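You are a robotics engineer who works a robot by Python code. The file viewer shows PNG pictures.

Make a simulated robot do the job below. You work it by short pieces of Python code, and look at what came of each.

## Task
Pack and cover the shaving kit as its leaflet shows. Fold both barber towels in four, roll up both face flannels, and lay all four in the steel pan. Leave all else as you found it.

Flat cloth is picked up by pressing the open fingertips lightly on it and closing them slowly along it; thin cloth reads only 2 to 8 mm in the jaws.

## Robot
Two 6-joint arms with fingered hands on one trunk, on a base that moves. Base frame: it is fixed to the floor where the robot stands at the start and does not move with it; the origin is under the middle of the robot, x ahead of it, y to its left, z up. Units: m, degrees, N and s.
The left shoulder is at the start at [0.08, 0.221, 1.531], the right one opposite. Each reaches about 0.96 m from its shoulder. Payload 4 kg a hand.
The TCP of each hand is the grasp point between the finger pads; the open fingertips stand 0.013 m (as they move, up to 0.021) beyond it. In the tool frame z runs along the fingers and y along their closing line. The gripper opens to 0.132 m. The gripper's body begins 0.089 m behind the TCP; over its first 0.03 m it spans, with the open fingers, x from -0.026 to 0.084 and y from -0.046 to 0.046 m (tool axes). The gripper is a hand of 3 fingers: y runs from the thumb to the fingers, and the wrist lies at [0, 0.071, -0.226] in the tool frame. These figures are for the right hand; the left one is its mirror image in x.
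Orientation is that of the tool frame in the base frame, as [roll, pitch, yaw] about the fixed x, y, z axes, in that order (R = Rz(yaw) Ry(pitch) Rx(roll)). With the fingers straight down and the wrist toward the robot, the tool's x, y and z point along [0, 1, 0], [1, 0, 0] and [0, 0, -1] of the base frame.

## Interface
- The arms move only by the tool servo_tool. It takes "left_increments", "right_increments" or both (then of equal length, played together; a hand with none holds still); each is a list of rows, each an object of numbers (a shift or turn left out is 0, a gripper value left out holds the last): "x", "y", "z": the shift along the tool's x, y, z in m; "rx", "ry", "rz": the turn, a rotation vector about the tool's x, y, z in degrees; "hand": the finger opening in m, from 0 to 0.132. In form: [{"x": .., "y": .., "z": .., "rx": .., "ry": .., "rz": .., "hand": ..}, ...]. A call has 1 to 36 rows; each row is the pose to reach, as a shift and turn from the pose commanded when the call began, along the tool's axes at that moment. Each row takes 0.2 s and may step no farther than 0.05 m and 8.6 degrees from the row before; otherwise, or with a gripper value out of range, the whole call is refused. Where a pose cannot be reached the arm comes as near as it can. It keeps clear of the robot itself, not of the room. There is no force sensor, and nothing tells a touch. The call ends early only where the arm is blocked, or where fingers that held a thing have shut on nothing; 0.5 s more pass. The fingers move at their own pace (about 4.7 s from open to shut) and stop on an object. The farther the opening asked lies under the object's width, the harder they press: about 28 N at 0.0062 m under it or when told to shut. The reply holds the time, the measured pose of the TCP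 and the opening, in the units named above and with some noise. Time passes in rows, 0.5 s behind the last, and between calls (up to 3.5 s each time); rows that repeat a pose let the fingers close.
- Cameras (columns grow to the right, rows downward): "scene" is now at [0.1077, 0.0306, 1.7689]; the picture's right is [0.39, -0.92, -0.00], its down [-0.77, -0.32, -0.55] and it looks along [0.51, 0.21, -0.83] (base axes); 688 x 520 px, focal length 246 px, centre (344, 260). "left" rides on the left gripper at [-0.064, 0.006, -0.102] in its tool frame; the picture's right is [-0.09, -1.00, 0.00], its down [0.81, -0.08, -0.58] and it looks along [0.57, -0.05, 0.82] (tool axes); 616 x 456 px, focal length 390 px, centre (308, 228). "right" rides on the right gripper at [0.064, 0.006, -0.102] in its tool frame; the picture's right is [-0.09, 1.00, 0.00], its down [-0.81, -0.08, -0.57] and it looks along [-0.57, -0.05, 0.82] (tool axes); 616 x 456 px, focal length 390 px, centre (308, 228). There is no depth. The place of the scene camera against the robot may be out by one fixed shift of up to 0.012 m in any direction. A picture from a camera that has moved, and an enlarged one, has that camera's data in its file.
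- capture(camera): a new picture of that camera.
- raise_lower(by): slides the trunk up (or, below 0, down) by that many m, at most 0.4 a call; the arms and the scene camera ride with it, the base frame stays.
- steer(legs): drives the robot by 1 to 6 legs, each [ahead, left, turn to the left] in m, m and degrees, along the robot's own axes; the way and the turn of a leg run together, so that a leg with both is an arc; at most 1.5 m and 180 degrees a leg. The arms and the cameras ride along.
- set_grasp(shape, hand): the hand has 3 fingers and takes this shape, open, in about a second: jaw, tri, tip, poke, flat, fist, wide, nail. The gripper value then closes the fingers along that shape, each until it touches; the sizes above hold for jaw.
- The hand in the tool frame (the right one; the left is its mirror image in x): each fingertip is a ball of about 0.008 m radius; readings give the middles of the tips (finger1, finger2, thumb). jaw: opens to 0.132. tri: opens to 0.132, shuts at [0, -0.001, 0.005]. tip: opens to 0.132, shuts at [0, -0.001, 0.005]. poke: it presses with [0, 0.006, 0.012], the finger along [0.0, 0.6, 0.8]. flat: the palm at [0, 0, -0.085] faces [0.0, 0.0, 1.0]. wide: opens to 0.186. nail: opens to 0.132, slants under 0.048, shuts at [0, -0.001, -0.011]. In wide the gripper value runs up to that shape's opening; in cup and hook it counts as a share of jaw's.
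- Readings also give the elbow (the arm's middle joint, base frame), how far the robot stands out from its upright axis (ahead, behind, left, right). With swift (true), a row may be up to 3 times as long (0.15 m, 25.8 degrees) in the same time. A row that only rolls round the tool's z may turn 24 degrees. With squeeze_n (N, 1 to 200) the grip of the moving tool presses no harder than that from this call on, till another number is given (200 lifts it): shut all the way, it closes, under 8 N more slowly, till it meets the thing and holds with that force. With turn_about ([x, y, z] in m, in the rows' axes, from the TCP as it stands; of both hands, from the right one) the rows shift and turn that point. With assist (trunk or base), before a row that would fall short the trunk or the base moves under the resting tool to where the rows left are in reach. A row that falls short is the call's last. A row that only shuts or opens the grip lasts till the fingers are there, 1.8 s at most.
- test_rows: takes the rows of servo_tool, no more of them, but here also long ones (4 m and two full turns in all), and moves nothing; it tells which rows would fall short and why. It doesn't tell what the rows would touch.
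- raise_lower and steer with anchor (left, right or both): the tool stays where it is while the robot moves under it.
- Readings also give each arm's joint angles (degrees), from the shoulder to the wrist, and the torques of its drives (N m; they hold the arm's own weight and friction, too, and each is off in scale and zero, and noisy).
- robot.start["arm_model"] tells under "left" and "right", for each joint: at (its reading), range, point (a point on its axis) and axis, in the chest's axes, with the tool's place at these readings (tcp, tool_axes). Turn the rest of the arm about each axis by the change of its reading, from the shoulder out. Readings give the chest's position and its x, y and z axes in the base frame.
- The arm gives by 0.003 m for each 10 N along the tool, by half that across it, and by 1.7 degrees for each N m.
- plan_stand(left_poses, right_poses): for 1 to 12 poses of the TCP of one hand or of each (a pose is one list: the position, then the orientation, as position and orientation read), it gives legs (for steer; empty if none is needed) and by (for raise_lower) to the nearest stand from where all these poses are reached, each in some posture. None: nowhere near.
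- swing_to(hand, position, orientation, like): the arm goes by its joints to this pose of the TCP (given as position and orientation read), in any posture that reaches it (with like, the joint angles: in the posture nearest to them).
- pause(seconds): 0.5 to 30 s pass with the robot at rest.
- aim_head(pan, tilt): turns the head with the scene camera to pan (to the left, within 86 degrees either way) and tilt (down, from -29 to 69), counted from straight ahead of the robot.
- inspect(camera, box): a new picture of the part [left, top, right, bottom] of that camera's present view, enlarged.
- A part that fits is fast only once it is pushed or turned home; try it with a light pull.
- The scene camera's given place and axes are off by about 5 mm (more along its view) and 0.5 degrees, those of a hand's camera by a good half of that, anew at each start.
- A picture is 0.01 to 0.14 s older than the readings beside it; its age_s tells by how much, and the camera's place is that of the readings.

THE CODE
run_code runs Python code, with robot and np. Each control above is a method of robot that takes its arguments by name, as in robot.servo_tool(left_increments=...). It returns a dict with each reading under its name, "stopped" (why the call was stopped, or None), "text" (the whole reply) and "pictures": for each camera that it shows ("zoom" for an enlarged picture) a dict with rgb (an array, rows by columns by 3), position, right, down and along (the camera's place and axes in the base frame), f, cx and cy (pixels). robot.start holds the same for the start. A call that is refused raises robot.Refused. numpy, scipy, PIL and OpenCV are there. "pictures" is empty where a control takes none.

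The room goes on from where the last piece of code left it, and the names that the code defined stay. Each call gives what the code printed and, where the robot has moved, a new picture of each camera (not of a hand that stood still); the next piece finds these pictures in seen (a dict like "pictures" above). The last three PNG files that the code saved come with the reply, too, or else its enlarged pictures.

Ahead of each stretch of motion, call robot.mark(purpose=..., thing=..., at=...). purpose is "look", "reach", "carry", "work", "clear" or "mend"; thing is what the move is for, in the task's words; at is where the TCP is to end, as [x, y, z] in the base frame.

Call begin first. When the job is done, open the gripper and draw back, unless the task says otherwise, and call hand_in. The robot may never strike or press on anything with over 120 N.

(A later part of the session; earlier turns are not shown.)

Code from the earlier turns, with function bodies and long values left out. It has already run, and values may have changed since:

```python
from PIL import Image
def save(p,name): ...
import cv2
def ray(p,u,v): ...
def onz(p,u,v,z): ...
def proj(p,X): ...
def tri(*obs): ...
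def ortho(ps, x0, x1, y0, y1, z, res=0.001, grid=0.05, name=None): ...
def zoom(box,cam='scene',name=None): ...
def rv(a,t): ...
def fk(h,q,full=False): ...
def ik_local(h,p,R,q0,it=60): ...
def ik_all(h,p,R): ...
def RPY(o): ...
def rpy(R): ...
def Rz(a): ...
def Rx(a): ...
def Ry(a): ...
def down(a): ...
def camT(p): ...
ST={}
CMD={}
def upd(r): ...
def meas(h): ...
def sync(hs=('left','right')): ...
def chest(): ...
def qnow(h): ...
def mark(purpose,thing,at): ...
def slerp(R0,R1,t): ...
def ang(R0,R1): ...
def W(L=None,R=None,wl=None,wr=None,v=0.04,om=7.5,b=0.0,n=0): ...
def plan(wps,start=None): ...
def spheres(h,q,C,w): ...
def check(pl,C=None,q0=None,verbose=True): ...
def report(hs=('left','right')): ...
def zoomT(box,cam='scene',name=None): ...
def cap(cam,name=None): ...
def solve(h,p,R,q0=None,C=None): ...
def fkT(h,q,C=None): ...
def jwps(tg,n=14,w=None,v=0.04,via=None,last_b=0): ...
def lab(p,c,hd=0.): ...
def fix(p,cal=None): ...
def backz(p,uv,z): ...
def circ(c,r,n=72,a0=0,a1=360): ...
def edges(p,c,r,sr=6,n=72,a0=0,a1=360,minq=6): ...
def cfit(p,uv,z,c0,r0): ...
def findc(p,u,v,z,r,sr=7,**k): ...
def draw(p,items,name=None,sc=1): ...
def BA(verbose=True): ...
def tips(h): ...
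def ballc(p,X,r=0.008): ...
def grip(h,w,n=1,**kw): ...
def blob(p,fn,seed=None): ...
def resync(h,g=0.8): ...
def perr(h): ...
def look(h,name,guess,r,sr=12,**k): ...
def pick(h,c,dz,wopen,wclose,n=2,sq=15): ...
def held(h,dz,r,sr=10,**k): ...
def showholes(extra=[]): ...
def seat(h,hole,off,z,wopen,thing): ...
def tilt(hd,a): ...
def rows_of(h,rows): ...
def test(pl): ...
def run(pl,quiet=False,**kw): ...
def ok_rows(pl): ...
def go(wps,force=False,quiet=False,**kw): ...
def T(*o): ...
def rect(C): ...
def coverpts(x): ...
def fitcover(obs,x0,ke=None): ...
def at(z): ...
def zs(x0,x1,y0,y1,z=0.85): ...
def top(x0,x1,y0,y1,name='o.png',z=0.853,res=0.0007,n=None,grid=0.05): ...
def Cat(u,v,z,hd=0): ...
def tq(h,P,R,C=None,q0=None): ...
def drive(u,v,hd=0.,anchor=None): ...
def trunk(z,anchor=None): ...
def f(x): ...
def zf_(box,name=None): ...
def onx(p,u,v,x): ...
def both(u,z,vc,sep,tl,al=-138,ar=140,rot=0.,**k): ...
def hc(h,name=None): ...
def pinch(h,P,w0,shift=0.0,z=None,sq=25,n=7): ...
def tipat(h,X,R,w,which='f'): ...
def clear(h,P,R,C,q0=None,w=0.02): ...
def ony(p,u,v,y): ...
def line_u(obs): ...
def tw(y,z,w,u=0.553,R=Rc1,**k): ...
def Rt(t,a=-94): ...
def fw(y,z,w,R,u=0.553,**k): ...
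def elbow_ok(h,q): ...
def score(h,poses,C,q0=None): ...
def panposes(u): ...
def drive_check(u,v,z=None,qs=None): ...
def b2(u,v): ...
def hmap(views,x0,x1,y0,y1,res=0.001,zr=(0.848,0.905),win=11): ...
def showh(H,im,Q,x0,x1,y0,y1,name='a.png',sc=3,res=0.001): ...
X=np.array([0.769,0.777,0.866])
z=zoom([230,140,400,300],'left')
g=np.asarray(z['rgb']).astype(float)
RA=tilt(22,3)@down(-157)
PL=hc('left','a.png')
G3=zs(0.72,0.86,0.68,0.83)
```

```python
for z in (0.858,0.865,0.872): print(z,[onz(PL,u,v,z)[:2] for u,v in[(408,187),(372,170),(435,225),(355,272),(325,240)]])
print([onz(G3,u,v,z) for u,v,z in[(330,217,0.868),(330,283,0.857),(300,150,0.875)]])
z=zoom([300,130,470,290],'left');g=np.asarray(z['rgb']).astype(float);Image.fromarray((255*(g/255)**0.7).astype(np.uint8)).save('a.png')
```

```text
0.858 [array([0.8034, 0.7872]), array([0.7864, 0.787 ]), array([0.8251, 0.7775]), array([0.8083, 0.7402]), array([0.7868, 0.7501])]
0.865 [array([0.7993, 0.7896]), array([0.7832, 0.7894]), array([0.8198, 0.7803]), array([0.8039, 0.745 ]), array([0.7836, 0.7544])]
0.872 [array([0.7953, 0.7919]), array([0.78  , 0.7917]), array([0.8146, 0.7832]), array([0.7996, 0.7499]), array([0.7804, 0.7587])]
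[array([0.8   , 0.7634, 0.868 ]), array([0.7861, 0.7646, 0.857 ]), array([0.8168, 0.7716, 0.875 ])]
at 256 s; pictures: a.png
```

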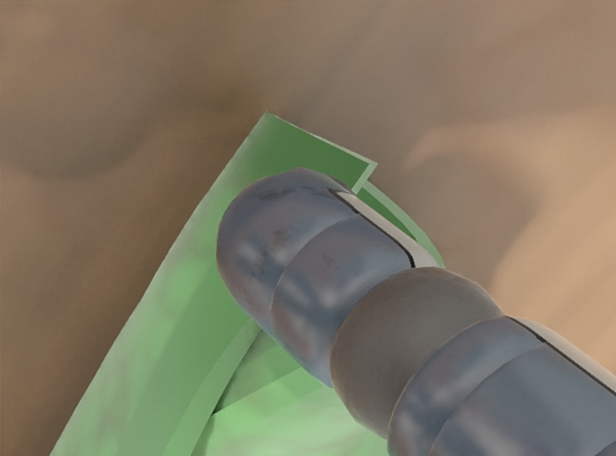

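```python
RB=tilt(5,3)@down(-170)
mark('reach','green barber towel',[0.962,0.620,0.866])
go([W(L=[0.765,0.765,0.935],v=0.02,b=0.02),W(L=([0.94,0.635,0.945],RB),v=0.03,b=0.02),W(L=[0.962,0.62,0.912],wl=0.036,v=0.015)])
PL=hc('left');g=np.asarray(PL['rgb']).astype(float);Image.fromarray((255*(g/255)**0.7).astype(np.uint8)).save('a.png')
T_=tips('left');draw(PL,[(ballc(PL,np.r_[X[:2],0.861]),(255,0,0)) for X in T_],'b.png',sc=2)
```

```text
left rows 13 ikerr 0.0000@9 qmin [ -11    4   55  -19  -74 -157] qmax [   1   39  107  -16  -54 -152] dq 7.0 leaf 0.626 tab 0.126
arm-arm 0.178
left p [0.9624 0.6194 0.9116] err mm [ 0.4 -0.6 -0.4] deg 0.2 w 0.0365 q [ -12   38   57  -18  -55 -152]
at 259 s; pictures: scene, left, a.png, b.png
```

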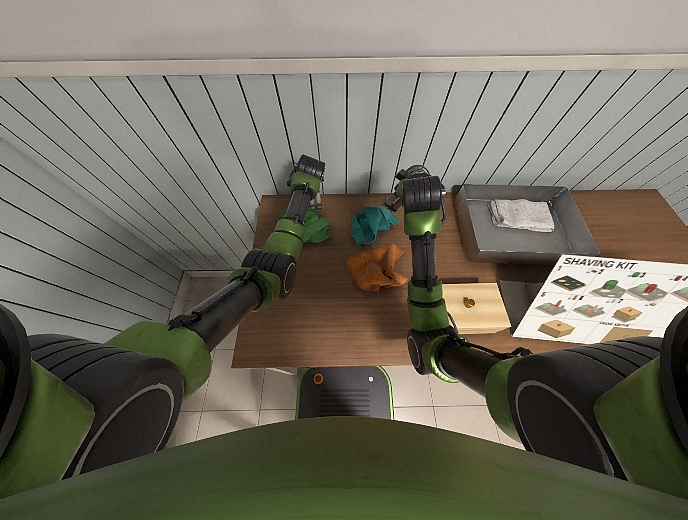

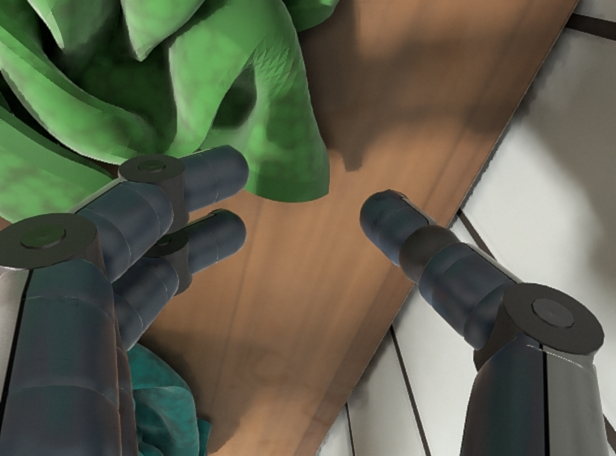

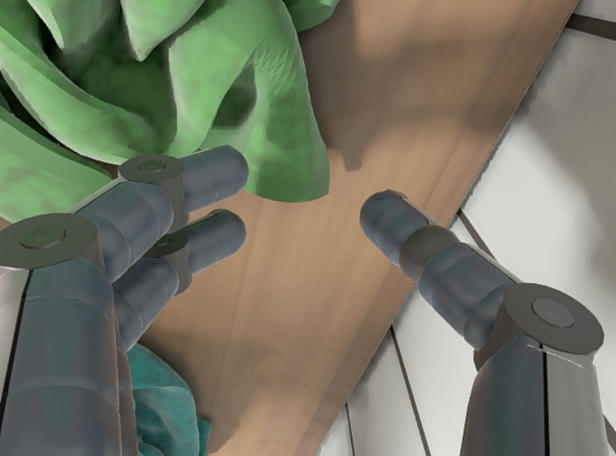

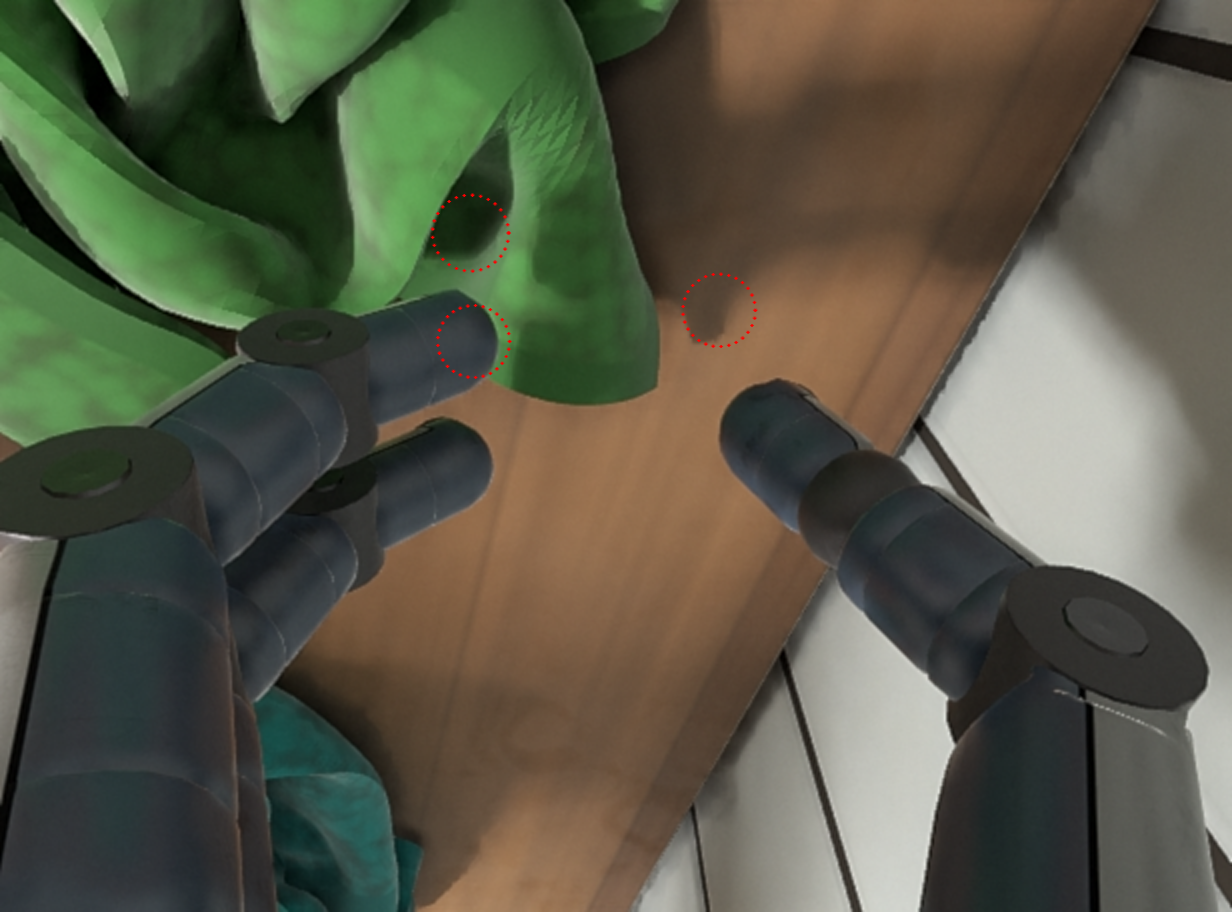

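```python
resync('left');mark('reach','green barber towel',[0.962,0.622,0.867])
pinch('left',[0.962,0.622,0.867],0.036,n=6)
z=zoom([200,110,420,320],'left');g=np.asarray(z['rgb']).astype(float);Image.fromarray((255*(g/255)**0.7).astype(np.uint8)).save('a.png');print(ST['left_fingertips'])
```

```text
left p [0.9624 0.6225 0.8695] err mm [0.4 0.5 2.5] deg 0.2 w 0.037 q [ -11   39   48  -20  -48 -149]
left p [0.962  0.6227 0.8682] err mm [-0.   0.7  1.2] deg 0.2 w 0.012 q [ -11   39   48  -20  -47 -149]
[[-0.0122, 0.0092, 0.0021], [0.012, 0.0093, 0.0027], [0.0008, -0.0068, 0.0001]]
at 263 s; pictures: scene, left, a.png
```

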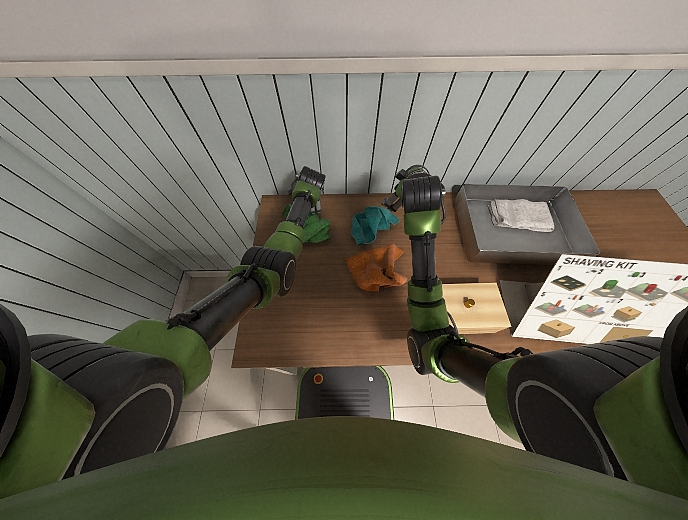

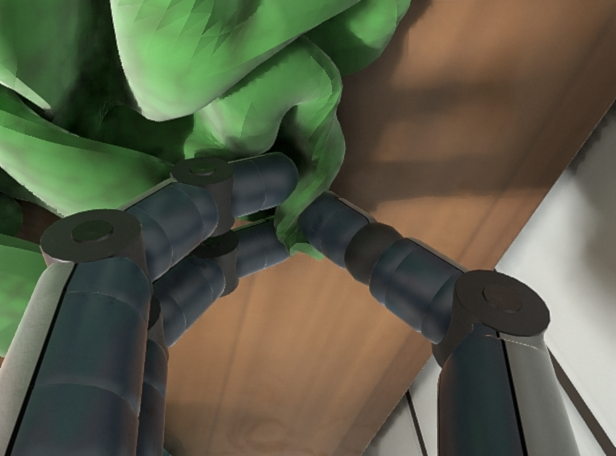

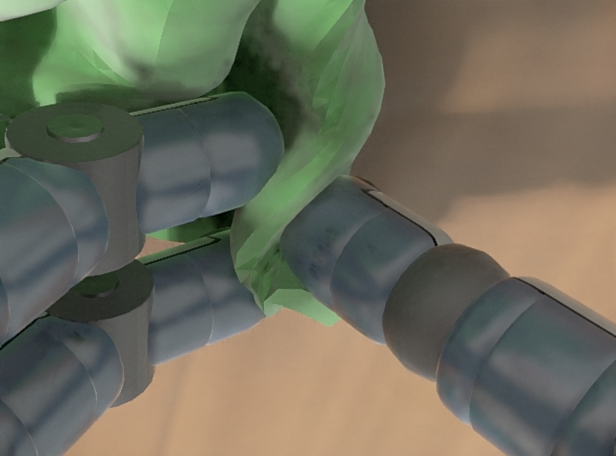

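```python
mark('work','green barber towel',[0.84,0.70,1.41])
go([W(L=[0.96,0.624,0.90],v=0.012,b=0.01),W(L=([0.92,0.66,1.06],Ry(-22)@down(-155)),v=0.025,b=0.05),W(L=([0.85,0.70,1.245],Ry(-50)@down(-142)),v=0.028)])
trunk(1.585);r=robot.pause(seconds=1.0);upd(r);report()
Z=zf_([230,130,390,290],'a.png')
```

```text
left rows 17 ikerr 0.0001@0 qmin [ -12   18   49  -39  -71 -151] qmax [ -11   39  131  -19  -49 -133] dq 8.0 leaf 0.628 tab 0.098
arm-arm 0.178
left p [0.8496 0.7002 1.2451] err mm [-0.4  0.2  0.1] deg 0.5 w 0.011 q [ -12   18  131  -39  -71 -133]
left p [0.85   0.7008 1.4103] err mm [-0.3 -0.1  0.5] deg 0.1 w 0.011 q [ -12   18  131  -39  -71 -133]
right p [0.83   0.3593 1.2449] err mm [-0.6 -0.1  0.1] deg 0.0 w 0.036 q [  -9   11  120  -18  -72 -136]
at 271 s; pictures: scene, right, left, a.png
```

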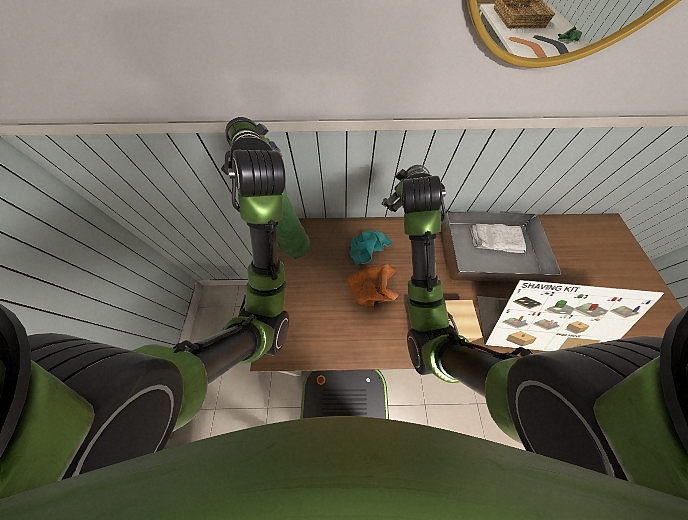

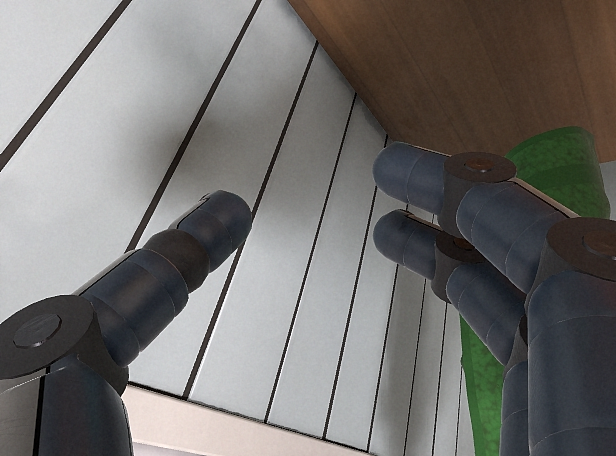

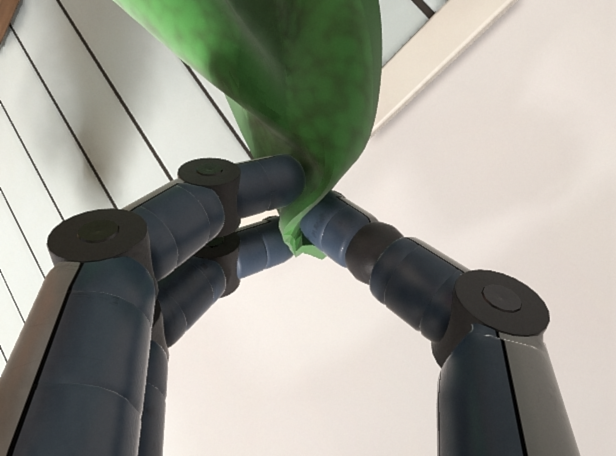

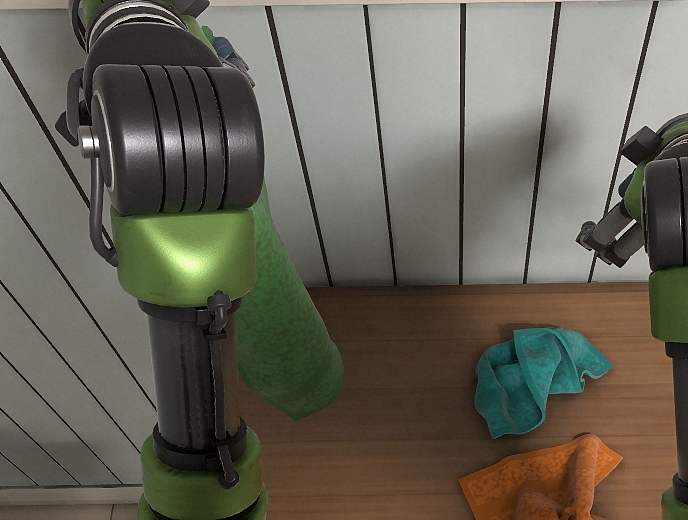

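```python
for rot in (-30,-50,-70):
    for P in ([0.85,0.70,1.41],[0.78,0.66,1.41]):
        print(rot,P,tq('left',P,Rz(rot)@Ry(-50)@down(-142),q0=qnow('left')))
for P in ([0.85,0.46,1.05],[0.78,0.46,1.05]):
  for a,hd,tl in [(180,90,55),(160,70,55),(150,60,55),(140,50,55)]:
    print(P,a,hd,tl,tq('right',P,tilt(hd,tl)@down(a),q0=qnow('right')))
```

```text
-30 [0.85, 0.7, 1.41] ([6, 18, 131, 12, -65, -158], 0.0)
-30 [0.78, 0.66, 1.41] ([-1, 10, 144, 4, -70, -154], 0.0)
-50 [0.85, 0.7, 1.41] ([14, 22, 123, 43, -70, -172], 0.014)
-50 [0.78, 0.66, 1.41] ([10, 14, 137, 38, -73, -169], 0.0)
-70 [0.85, 0.7, 1.41] ([19, 30, 109, 66, -78, -172], 0.09)
-70 [0.78, 0.66, 1.41] ([16, 21, 125, 63, -80, -172], 0.051)
[0.85, 0.46, 1.05] 180 90 55 ([2, 20, 65, 59, -50, -172], 0.082)
[0.85, 0.46, 1.05] 160 70 55 ([-3, 9, 80, 39, -33, -159], 0.0)
[0.85, 0.46, 1.05] 150 60 55 ([-6, 6, 84, 18, -28, -134], 0.0)
[0.85, 0.46, 1.05] 140 50 55 ([-11, 3, 87, -10, -27, -103], 0.0)
[0.78, 0.46, 1.05] 180 90 55 ([2, 8, 82, 56, -52, -172], 0.057)
[0.78, 0.46, 1.05] 160 70 55 ([-3, -2, 93, 37, -35, -156], 0.0)
[0.78, 0.46, 1.05] 150 60 55 ([-7, -5, 96, 15, -29, -131], 0.0)
[0.78, 0.46, 1.05] 140 50 55 ([-13, -7, 99, -14, -28, -99], 0.0)
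at 271 s; pictures: none, as the robot has not moved
```

```python
mark('reach','green barber towel',[0.80,0.60,0.98])
go([W(L=([0.79,0.67,1.41],Rz(-45)@Ry(-50)@down(-142)),R=([0.80,0.46,1.05],tilt(72,55)@down(158)),wr=0.06,v=0.022,om=5)])
r=robot.pause(seconds=1.0);upd(r)
Z=zf_([250,150,390,290],'a.png');PR=hc('right');g=np.asarray(PR['rgb']).astype(float)[::-1,::-1];Image.fromarray(cv2.resize((255*(g/255)**0.7).astype(np.uint8),None,fx=2,fy=2,interpolation=cv2.INTER_CUBIC)).save('b.png')
```

```text
left rows 11 ikerr 0.0000@1 qmin [ -10   13  133  -33  -71 -166] qmax [  10   17  138   32  -68 -136] dq 7.0 leaf 0.702 tab 0.314
right rows 11 ikerr 0.0000@10 qmin [  -8    2   89  -15  -69 -153] qmax [  -3   10  118   35  -38 -134] dq 8.0 leaf 0.288 tab 0.184
arm-arm 0.234
left p [0.7897 0.6693 1.4102] err mm [-0.3 -0.7  0.2] deg 0.6 w 0.01 q [  10   14  138   32  -71 -166]
right p [0.7984 0.4596 1.0503] err mm [-1.6 -0.4  0.3] deg 0.4 w 0.059 q [  -3    2   90   35  -38 -152]
at 277 s; pictures: scene, right, left, a.png, b.png
```

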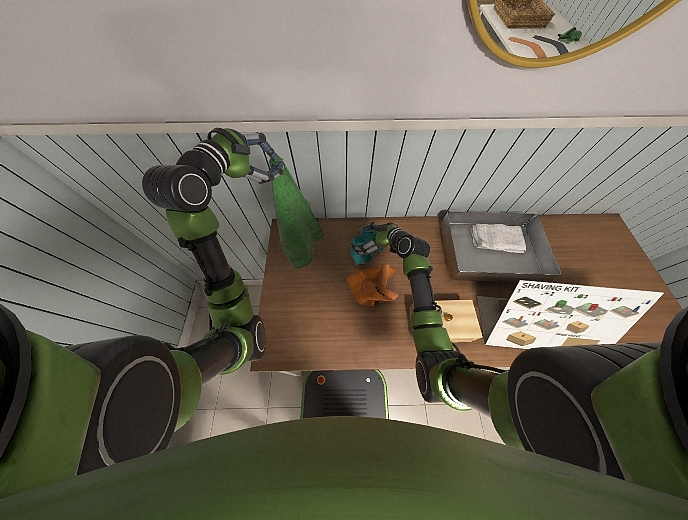

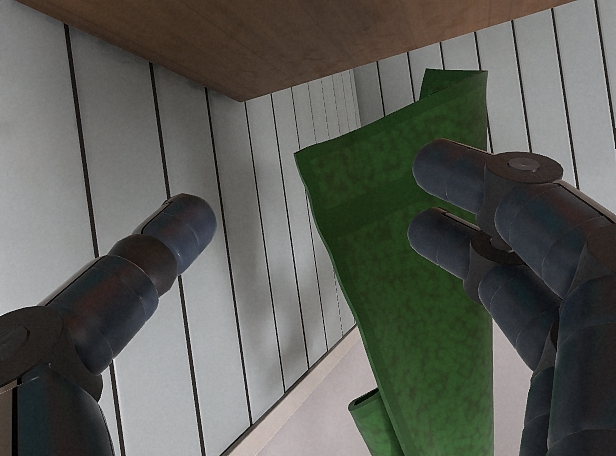

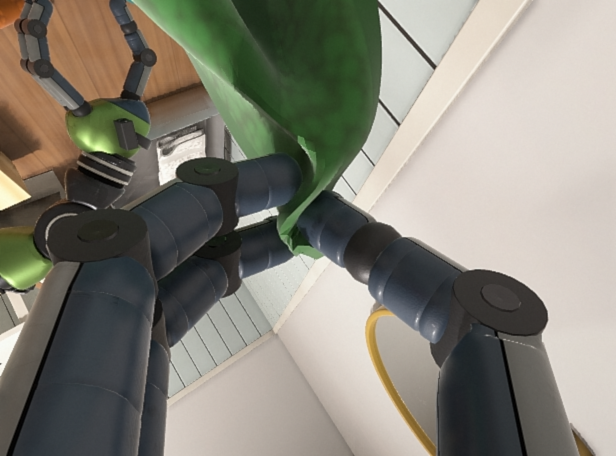

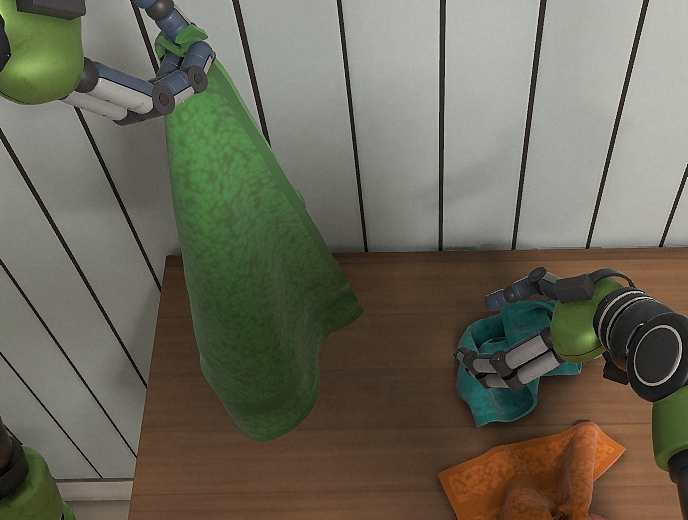

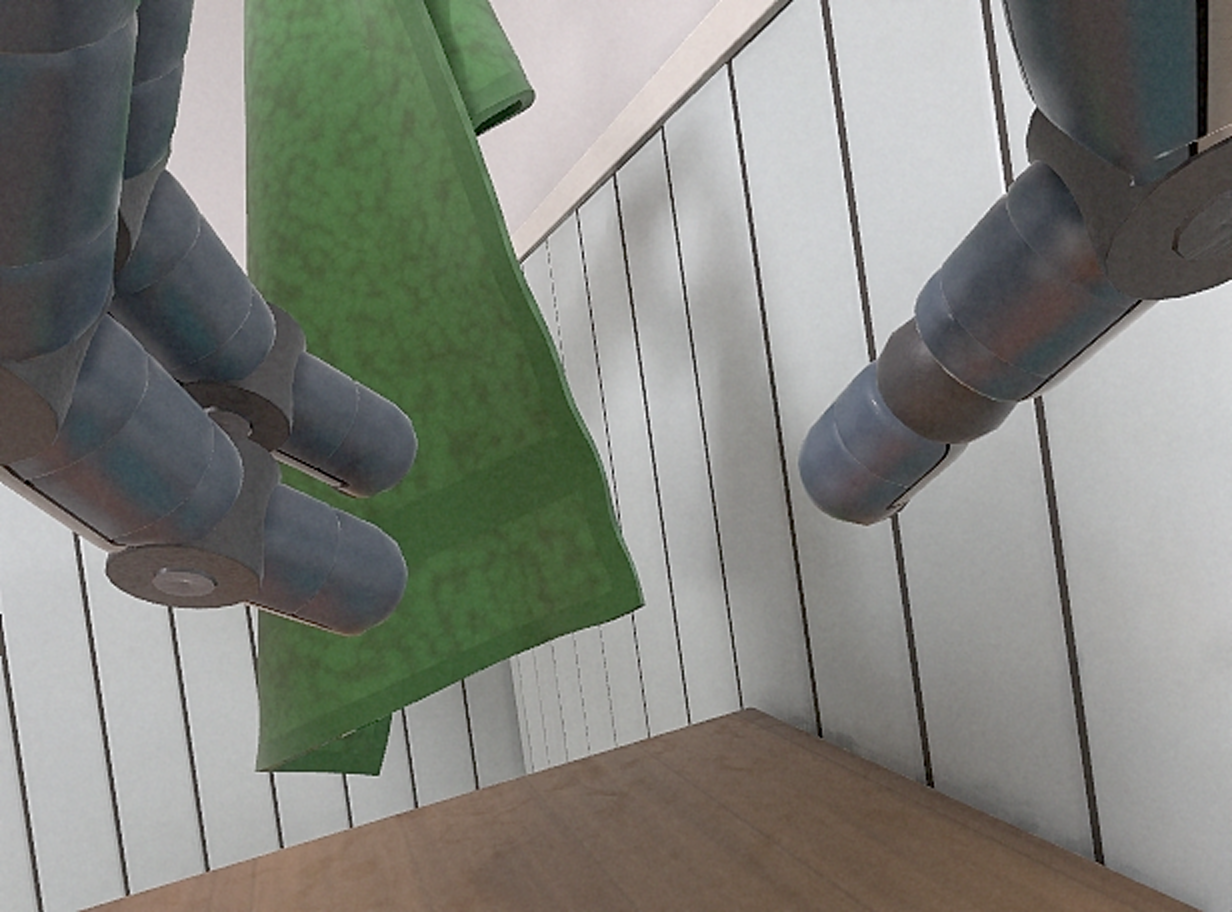

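```python
def poly3(pa,A_,pb,B_):
    "points of polyline A_ in pa, matched by epipolar geometry onto polyline B_ in pb"
    B_=np.array(B_,float);Bd=np.vstack([np.linspace(B_[i],B_[i+1],40) for i in range(len(B_)-1)]);out=[]
    for a in A_:
        rs=[tri((pa,*a),(pb,*b)) for b in Bd];k=int(np.argmin([r_[1][0] for r_ in rs]));out.append(np.r_[rs[k][0],rs[k][1][0]])
    return np.array(out)
print(tri((Z,363,312),(PR,294,153)))
print(poly3(Z,[(352,320),(338,329),(325,336),(319,360),(315,400),(290,430)],PR,[(294,153),(340,138),(420,100),(487,71)]))
print(poly3(Z,[(355,295),(340,266),(320,232),(290,182)],PR,[(294,153),(307,195),(318,230),(353,312),(378,390),(402,455)]))
```

```text
(array([0.8559, 0.585 , 1.0025]), [0.0002, 0.0002])
[[0.848  0.5969 0.9989 0.0001]
 [0.84   0.6119 0.9942 0.    ]
 [0.8345 0.626  0.9898 0.0001]
 [0.8092 0.6322 0.9825 0.0001]
 [0.7666 0.6359 0.9726 0.0002]
 [0.7379 0.6622 0.9598 0.0002]]
[[0.8518 0.5906 1.0397 0.0001]
 [0.8357 0.5989 1.1112 0.    ]
 [0.8292 0.6111 1.1704 0.0001]
 [0.8291 0.632  1.2288 0.0055]]
at 277 s; pictures: none, as the robot has not moved
```

```python
offE=np.array([0.856,0.585,1.0025])-meas('left')[0]
for Pl_,rot in [([0.79,0.67,1.41],-45),([0.74,0.62,1.42],-62),([0.70,0.58,1.42],-72),([0.68,0.64,1.42],-62),([0.70,0.52,1.42],-80)]:
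    for pit,yaw in ((50,-142),(50,-125),(60,-120)):
        print(Pl_,rot,pit,yaw,tq('left',Pl_,Rz(rot-(yaw+142)*0.7)@Ry(-pit)@down(yaw),q0=qnow('left')))
    E_=np.array(Pl_)+Rz(rot+45)@offE;hd=120+rot+45
    print('   E',E_.round(3),hd,[(dh,tl,tq('right',E_+[0,0,0.018],tilt(hd+dh,tl)@down(hd+dh+90),q0=qnow('right'))) for dh in(-15,-30) for tl in(60,80)])
```

```text
[0.79, 0.67, 1.41] -45 50 -142 ([9, 14, 137, 32, -71, -166], 0.0)
[0.79, 0.67, 1.41] -45 50 -125 ([12, 18, 133, 35, -79, -156], 0.0)
[0.79, 0.67, 1.41] -45 60 -120 ([15, 14, 131, 43, -70, -154], 0.0)
   E [0.857 0.586 1.002] 120 [(-15, 60, ([-7, 41, 24, 82, -47, -172], 0.289)), (-15, 80, ([-4, 38, 19, 104, -58, -169], 0.342)), (-30, 60, ([-11, 27, 47, 74, -35, -172], 0.135)), (-30, 80, ([-5, 36, 16, 119, -49, -172], 0.306))]
[0.74, 0.62, 1.42] -62 50 -142 ([9, 15, 139, 48, -78, -171], 0.0)
[0.74, 0.62, 1.42] -62 50 -125 ([10, 19, 134, 49, -85, -160], 0.0)
[0.74, 0.62, 1.42] -62 60 -120 ([13, 16, 132, 57, -78, -158], 0.0)
   E [0.779 0.52  1.012] 103 [(-15, 60, ([-5, 8, 76, 63, -42, -172], 0.065)), (-15, 80, ([0, 15, 51, 100, -49, -172], 0.212)), (-30, 60, ([-10, 1, 84, 46, -26, -162], 0.0)), (-30, 80, ([-3, 5, 65, 108, -32, -172], 0.218))]
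[0.7, 0.58, 1.42] -72 50 -142 ([6, 14, 141, 54, -81, -172], 0.001)
[0.7, 0.58, 1.42] -72 50 -125 ([7, 18, 136, 55, -88, -161], 0.0)
[0.7, 0.58, 1.42] -72 60 -120 ([10, 15, 133, 63, -81, -159], 0.0)
   E [0.721 0.475 1.012] 93 [(-15, 60, ([-1, -7, 92, 58, -37, -172], 0.026)), (-15, 80, ([5, -2, 74, 98, -44, -172], 0.18)), (-30, 60, ([-8, -13, 98, 33, -21, -146], 0.0)), (-30, 80, ([1, -10, 80, 112, -26, -172], 0.231))]
[0.68, 0.64, 1.42] -62 50 -142 ([15, 9, 147, 53, -82, -170], 0.01)
[0.68, 0.64, 1.42] -62 50 -125 ([16, 14, 144, 55, -90, -158], 0.0)
[0.68, 0.64, 1.42] -62 60 -120 ([20, 10, 141, 62, -82, -157], 0.0)
   E [0.719 0.54  1.012] 103 [(-15, 60, ([-9, -2, 87, 60, -39, -172], 0.038)), (-15, 80, ([-3, 4, 67, 98, -46, -172], 0.184)), (-30, 60, ([-15, -8, 93, 38, -23, -152], 0.0)), (-30, 80, ([-7, -5, 76, 109, -28, -172], 0.219))]
[0.7, 0.52, 1.42] -80 50 -142 ([-3, 16, 136, 54, -79, -172], 0.009)
[0.7, 0.52, 1.42] -80 50 -125 ([-2, 21, 132, 55, -86, -163], 0.0)
[0.7, 0.52, 1.42] -80 60 -120 ([1, 17, 129, 62, -80, -161], 0.0)
   E [0.707 0.413 1.012] 85 [(-15, 60, ([8, -12, 97, 59, -38, -172], 0.032)), (-15, 80, ([15, -8, 79, 97, -45, -172], 0.177)), (-30, 60, ([0, -18, 102, 34, -20, -147], 0.0)), (-30, 80, ([10, -15, 85, 112, -28, -172], 0.234))]
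at 277 s; pictures: none, as the robot has not moved
```

```python
RE=tilt(70,58)@down(160)
Eg=np.array([0.721,0.475,1.012])
go([W(R=([0.70,0.385,1.07],RE),L=([0.76,0.64,1.415],Rz(-62)@Ry(-50)@down(-134)),v=0.025,om=4,b=0.02),W(L=([0.70,0.58,1.42],Rz(-84)@Ry(-50)@down(-125)),R=[0.695,0.38,1.07],v=0.014,om=3)])
r=robot.pause(seconds=1.0);upd(r)
Z=zf_([280,190,400,300],'a.png');PR=hc('right')
def upright(P,name,gm=0.7): g=np.asarray(P['rgb']).astype(float)[::-1,::-1];Image.fromarray(cv2.resize((255*(g/255)**gm).astype(np.uint8),None,fx=2,fy=2,interpolation=cv2.INTER_CUBIC)).save(name)
upright(PR,'b.png')
```

```text
left rows 12 ikerr 0.0000@6 qmin [   7   15  136   34  -88 -166] qmax [  11   18  137   55  -73 -161] dq 2.0 leaf 0.689 tab 0.317
right rows 12 ikerr 0.0055@11 qmin [  -1  -14   93   38  -47 -172] qmax [  13   -1  106   53  -39 -156] dq 4.0 leaf 0.211 tab 0.186
arm-arm 0.318
left rows 12 ikerr 0.0000@6 qmin [   7   15  136   34  -88 -166] qmax [  11   18  137   55  -73 -161] dq 2.0 leaf 0.689 tab 0.317
right rows 12 ikerr 0.0055@11 qmin [  -1  -14   93   38  -47 -172] qmax [  13   -1  106   53  -39 -156] dq 4.0 leaf 0.211 tab 0.186
arm-arm 0.318
Traceback (most recent call last):
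  File "code105", line 4, in <module>
    go([W(R=([0.70,0.385,1.07],RE),L=([0.76,0.64,1.415],Rz(-62)@Ry(-50)@down(-134)),v=0.025,om=4,b=0.02),W(L=([0.70,0.58,1.42],Rz(-84)@Ry(-50)@down(-125)),R=[0.695,0.38,1.07],v=0.014,om=3)])
    ~~^^^^^^^^^^^^^^^^^^^^^^^^^^^^^^^^^^^^^^^^^^^^^^^^^^^^^^^^^^^^^^^^^^^^^^^^^^^^^^^^^^^^^^^^^^^^^^^^^^^^^^^^^^^^^^^^^^^^^^^^^^^^^^^^^^^^^^^^^^^^^^^^^^^^^^^^^^^^^^^^^^^^^^^^^^^^^^^^^^^^^^^^
  File "code35", line 24, in go
    check(pl);raise RuntimeError('not in reach')
              ^^^^^^^^^^^^^^^^^^^^^^^^^^^^^^^^^^
RuntimeError: not in reach
at 277 s; pictures: none, as the robot has not moved
```

```python
RE=tilt(64,56)@down(154)
def upright(P,name,gm=0.7): g=np.asarray(P['rgb']).astype(float)[::-1,::-1];Image.fromarray(cv2.resize((255*(g/255)**gm).astype(np.uint8),None,fx=2,fy=2,interpolation=cv2.INTER_CUBIC)).save(name)
go([W(R=([0.70,0.40,1.07],RE),L=([0.76,0.64,1.415],Rz(-62)@Ry(-50)@down(-134)),v=0.025,om=4,b=0.02),W(L=([0.70,0.58,1.42],Rz(-84)@Ry(-50)@down(-125)),R=[0.69,0.395,1.07],v=0.014,om=3)])
r=robot.pause(seconds=1.0);upd(r)
Z=zf_([280,190,400,300],'a.png');PR=hc('right')
upright(PR,'b.png')
```

```text
left rows 11 ikerr 0.0000@1 qmin [   7   15  136   34  -88 -166] qmax [  11   18  137   55  -73 -161] dq 3.0 leaf 0.689 tab 0.317
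right rows 11 ikerr 0.0001@5 qmin [  -1  -17   94   35  -39 -160] qmax [   7   -2  110   41  -38 -153] dq 5.0 leaf 0.247 tab 0.188
arm-arm 0.319
left p [0.6989 0.5788 1.4208] err mm [-1.1 -1.2  0.8] deg 0.3 w 0.01 q [   7   18  137   55  -88 -161]
right p [0.6881 0.3943 1.0712] err mm [-1.9 -0.7  1.2] deg 0.7 w 0.059 q [   8  -18  111   42  -40 -161]
at 283 s; pictures: scene, right, left, a.png, b.png
```

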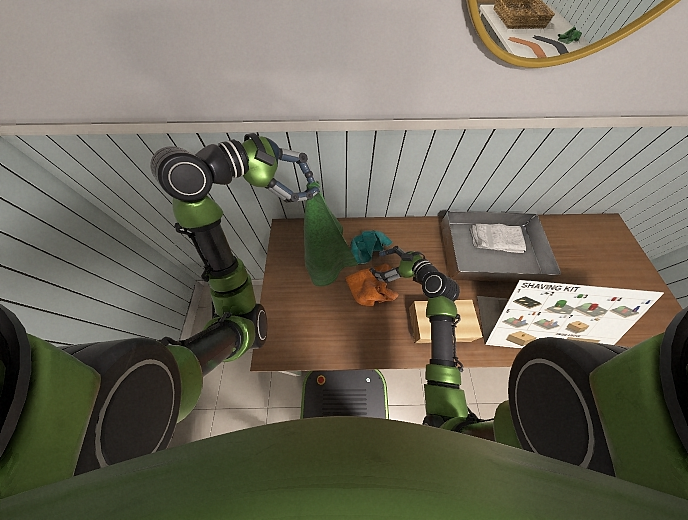

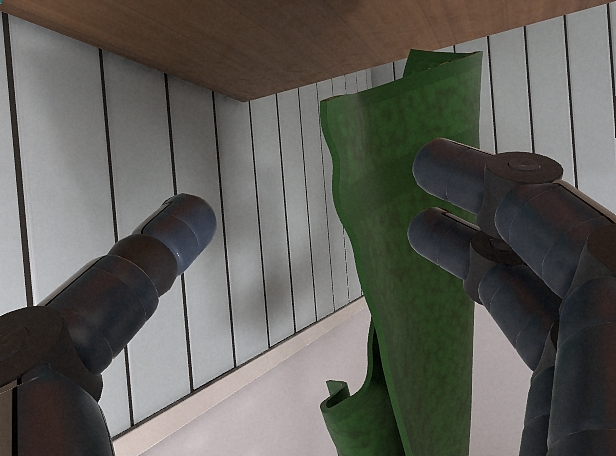

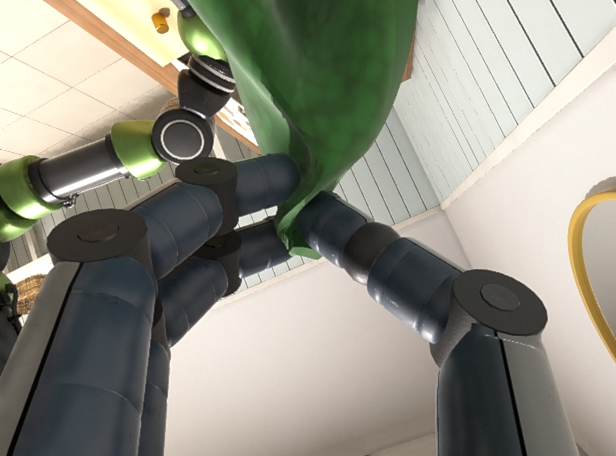

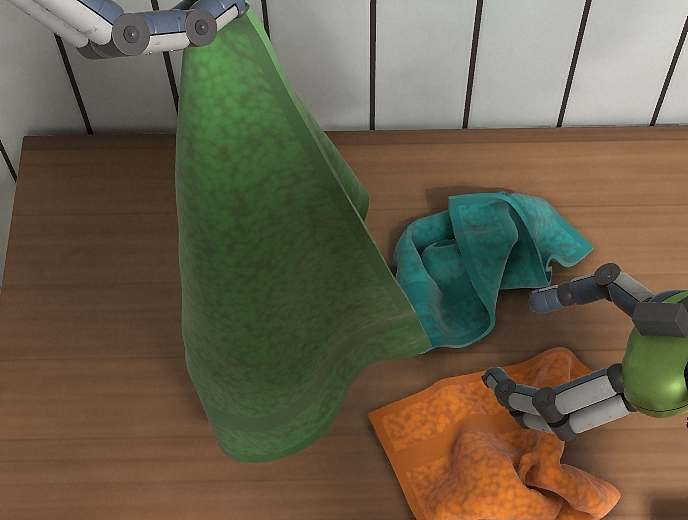

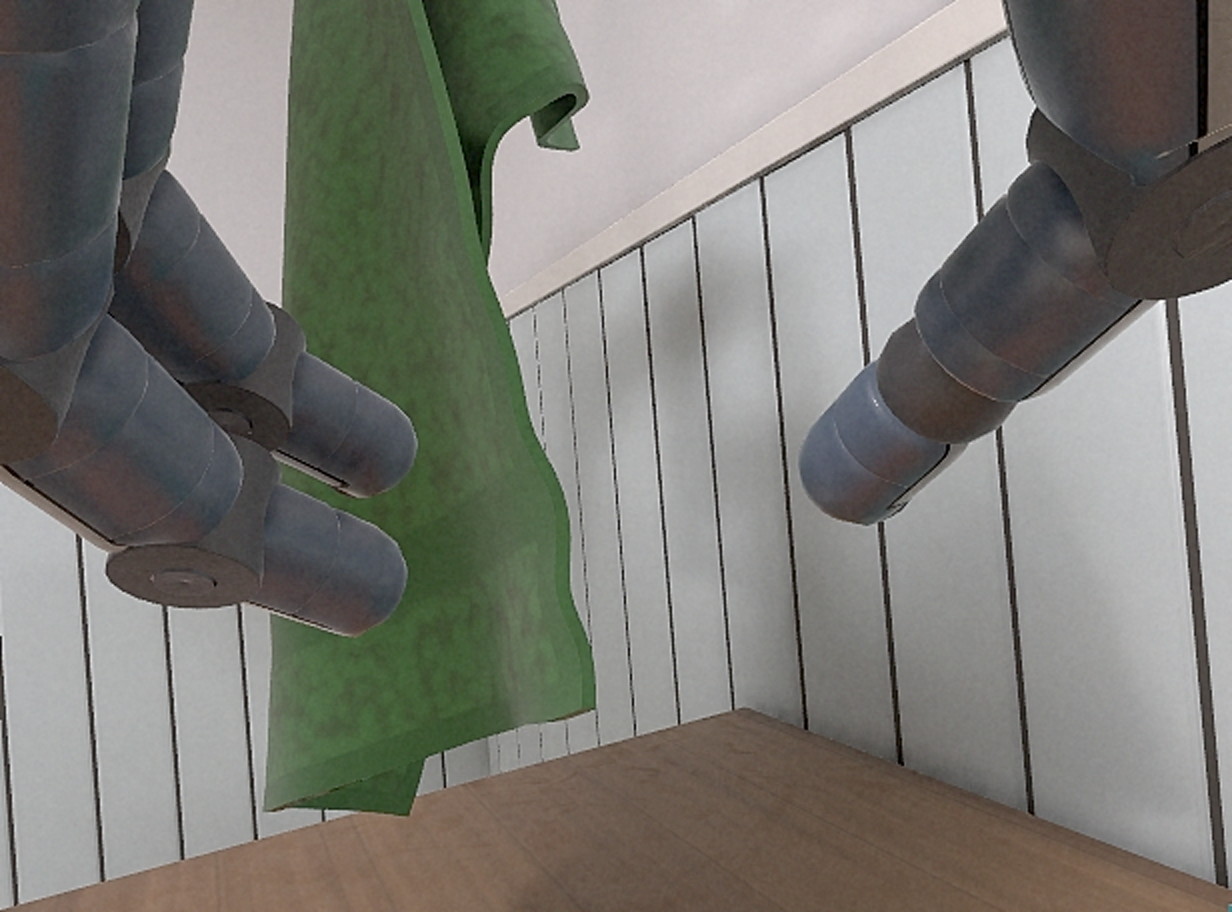

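```python
E_=tri((Z,431,349),(PR,320,101));print(E_)
print(poly3(Z,[(415,354),(395,358),(372,364),(350,390)],PR,[(320,101),(350,94),(400,78),(482,51)]))
print(poly3(Z,[(422,328),(408,300),(392,272)],PR,[(320,101),(322,130),(332,160),(332,200),(350,245),(372,320)]))
```

```text
(array([0.7138, 0.4602, 1.0157]), [0.0003, 0.0003])
[[0.7123 0.4724 1.0115 0.0001]
 [0.7117 0.4878 1.0063 0.0001]
 [0.7099 0.5057 0.9999 0.0001]
 [0.6913 0.5232 0.9922 0.    ]]
[[0.7141 0.4686 1.0507 0.    ]
 [0.7084 0.481  1.104  0.    ]
 [0.7119 0.4941 1.1306 0.0037]]
at 283 s; pictures: none, as the robot has not moved
```

```python
resync('right')
RE=tilt(71,58)@down(161);X=np.array([0.713,0.483,1.035])-0.003*RE[:,2]
mark('reach','green barber towel',X)
go([W(R=(X+[-0.004,-0.035,0.012],RE),wr=0.05,v=0.02,b=0.015),W(R=X,wr=0.04,v=0.014)]);hc('right','a.png')
go([W(wr=0.004,n=6),W(wr=0.0,n=2)],squeeze_n=25,quiet=True);report()
Z=zf_([300,210,400,290],'b.png');print(ST['right_fingertips'])
```

```text
right rows 6 ikerr 0.0000@0 qmin [  -6  -16   98   43  -38 -165] qmax [   5  -11  108   47  -30 -160] dq 3.0 leaf 0.252 tab 0.164
arm-arm 0.320
right p [0.7122 0.4809 1.0369] err mm [0.1 0.3 0.3] deg 0.1 w 0.0393 q [  -6  -12   99   42  -30 -159]
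left p [0.6992 0.5794 1.4205] err mm [-0.8 -0.6  0.5] deg 0.4 w 0.01 q [   7   18  137   55  -88 -161]
right p [0.7121 0.4806 1.0371] err mm [-0.1  0.   0.5] deg 0.1 w 0.0092 q [  -6  -12   99   42  -30 -159]
[[0.0123, 0.0072, 0.0034], [-0.0115, 0.0078, 0.0021], [-0.0005, -0.0057, 0.0003]]
at 288 s; pictures: scene, right, a.png, b.png
```

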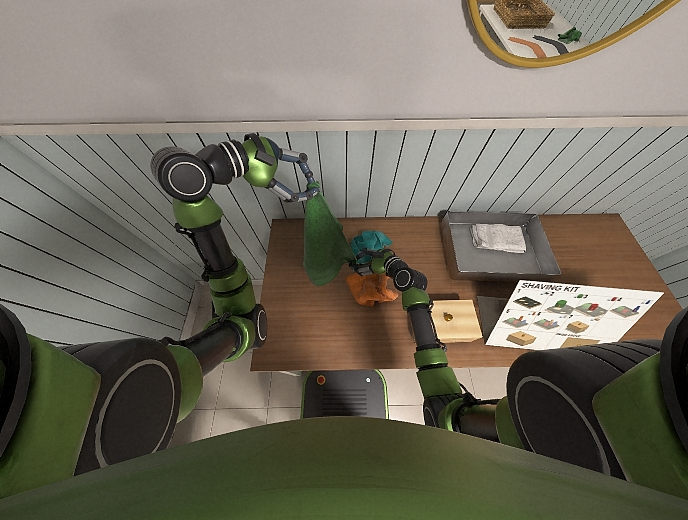

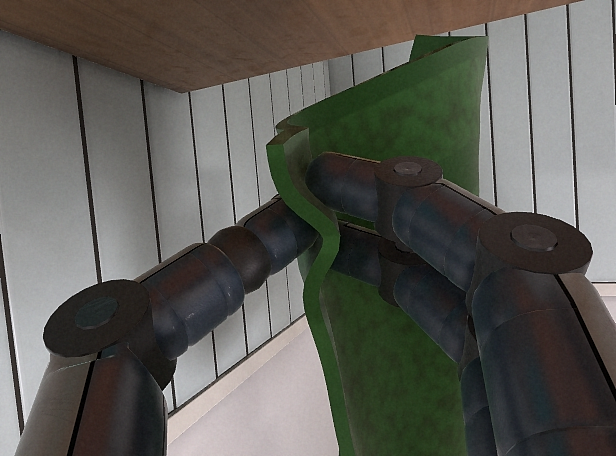

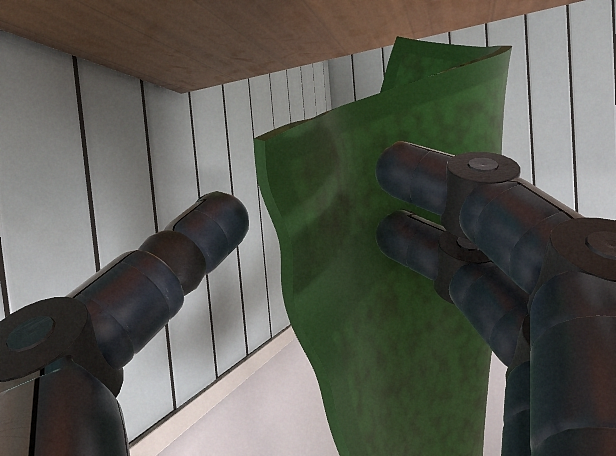

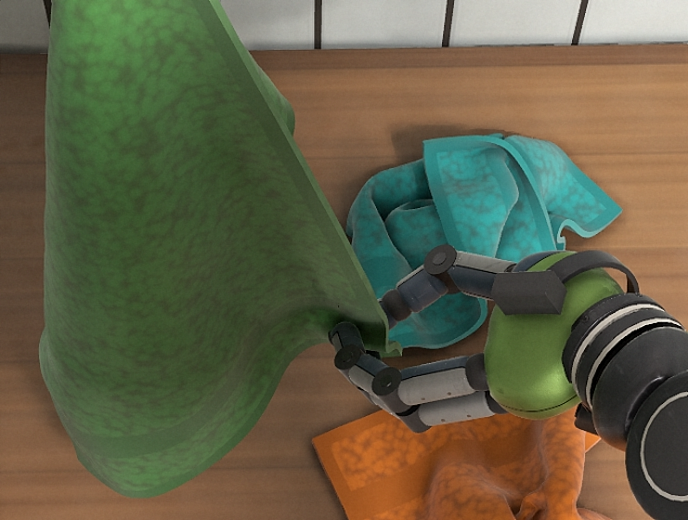

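```python
mark('work','green barber towel',[0.60,0.43,1.18])
RL0,RR0=CMD['left'][1],CMD['right'][1];RL1=Ry(-30)@down(-118);RR1=Ry(-30)@down(155)
m0=(CMD['left'][0]+CMD['right'][0])/2;m1=np.array([0.745,0.585,1.235]);wp=[]
for s in (0.25,0.5,0.75,1.0):
    el=np.radians(75.5*(1-s));d=np.array([-0.007*(1-s),np.cos(el)*0.193,np.sin(el)*0.193]);m=m0+s*(m1-m0)
    wp.append(W(L=(m+d,slerp(RL0,RL1,s)),R=(m-d,slerp(RR0,RR1,s)),v=0.022,om=5,b=0.03 if s<1 else 0))
go(wp);drive(0.07,0.56);trunk(1.52);report()
Z=zf_([250,150,420,300],'a.png')
```

```text
left rows 19 ikerr 0.0000@17 qmin [  -3    0  132  -38  -88 -160] qmax [  12   17  145   52  -82 -117] dq 6.0 leaf 0.699 tab 0.295
right rows 19 ikerr 0.0000@6 qmin [ -24  -13  101  -39  -72 -156] qmax [  -5   -1  130   37  -31 -132] dq 6.0 leaf 0.299 tab 0.176
arm-arm 0.185
left p [0.7449 0.7754 1.2351] err mm [-0.1 -2.6  0.1] deg 0.4 w 0.0097 q [  -4    0  133  -38  -85 -117]
right p [0.7446 0.3919 1.235 ] err mm [-0.4 -0.1  0. ] deg 0.4 w 0.0088 q [ -24   -1  131  -38  -72 -136]
chest [0.0716 0.5608 1.5848] heading -0.1
left p [0.603  0.8262 1.1713] err mm [0. 0. 0.] deg 0.0 w 0.0097 q [  -4    0  133  -38  -85 -117]
right p [0.6095 0.4428 1.17  ] err mm [0. 0. 0.] deg 0.0 w 0.0088 q [ -24   -1  131  -38  -72 -136]
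at 297 s; pictures: scene, right, left, a.png
```

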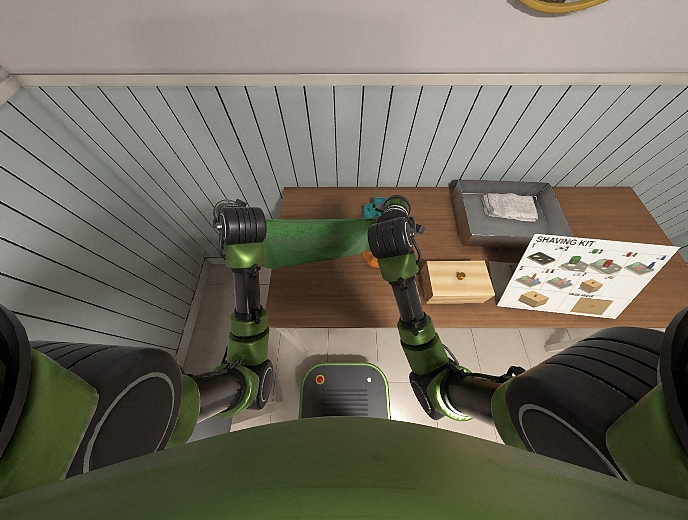

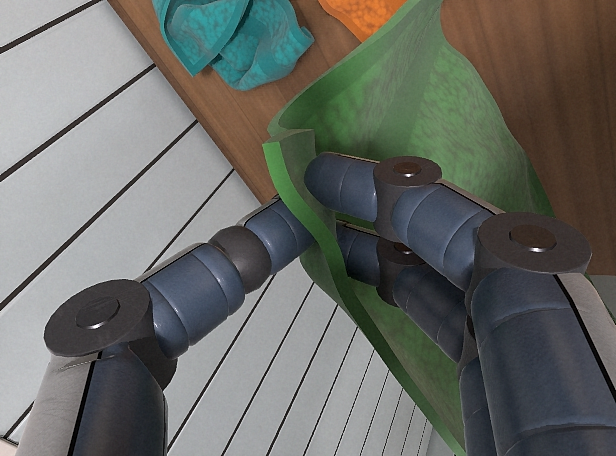

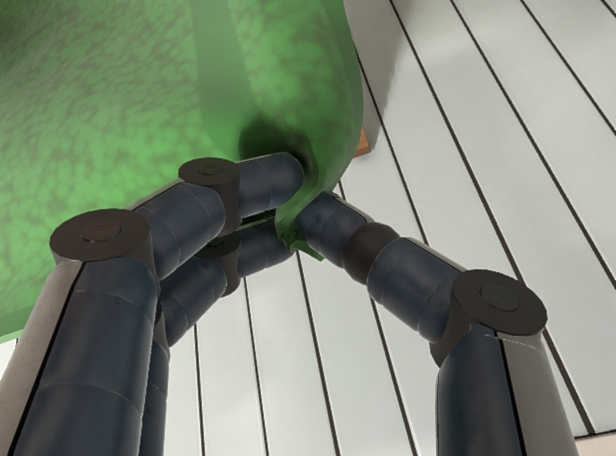

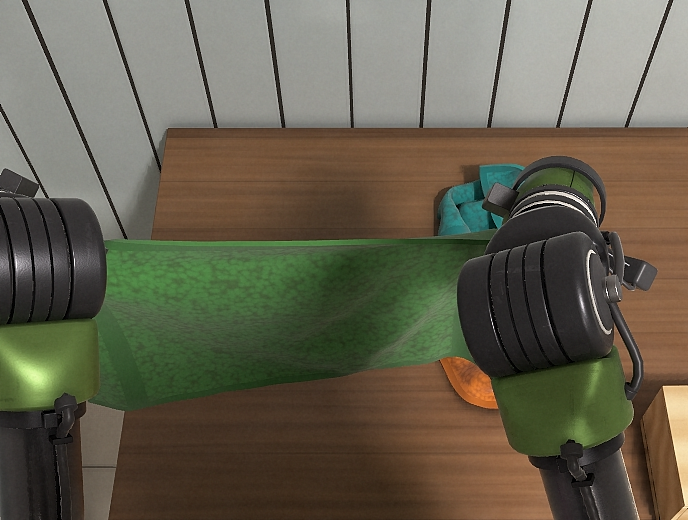

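```python
def two(ul,ur,z,vl,vr,RL,RR,**k): return W(L=([ul,vl,z],RL),R=([ur,vr,z],RR),**k)
mark('work','green barber towel',[0.38,0.428,0.925])
RRo=lambda p,a=155: Ry(-p)@tilt(-90,10)@down(a)
wp=[two(0.585,0.57,1.125,0.808,0.427,Ry(-25)@down(-120),RRo(22),v=0.014,om=4,b=0.015),two(0.53,0.52,1.06,0.808,0.427,Ry(-20)@down(-120),RRo(18),v=0.016,b=0.03),
    two(0.385,0.385,0.925,0.808,0.427,Ry(-12)@down(-120),RRo(12),v=0.018)]
go(wp)
top(0.33,0.70,0.36,0.9)
```

```text
left rows 21 ikerr 0.0002@0 qmin [ -12  -34  122  -44  -85 -117] qmax [ -4  -1 132 -38 -68 -94] dq 2.0 leaf 0.754 tab 0.141
right rows 21 ikerr 0.0000@20 qmin [ -50  -27  116  -55  -80 -136] qmax [ -25   -1  130  -41  -74 -100] dq 3.0 leaf 0.414 tab 0.140
arm-arm 0.143
left p [0.3851 0.8084 0.9244] err mm [ 0.1  0.4 -0.6] deg 0.2 w 0.0095 q [-12 -34 122 -44 -68 -94]
right p [0.3847 0.4269 0.9253] err mm [-0.3 -0.1  0.3] deg 0.3 w 0.0085 q [ -50  -27  116  -55  -80 -100]
at 302 s; pictures: scene, right, left, o.png
```

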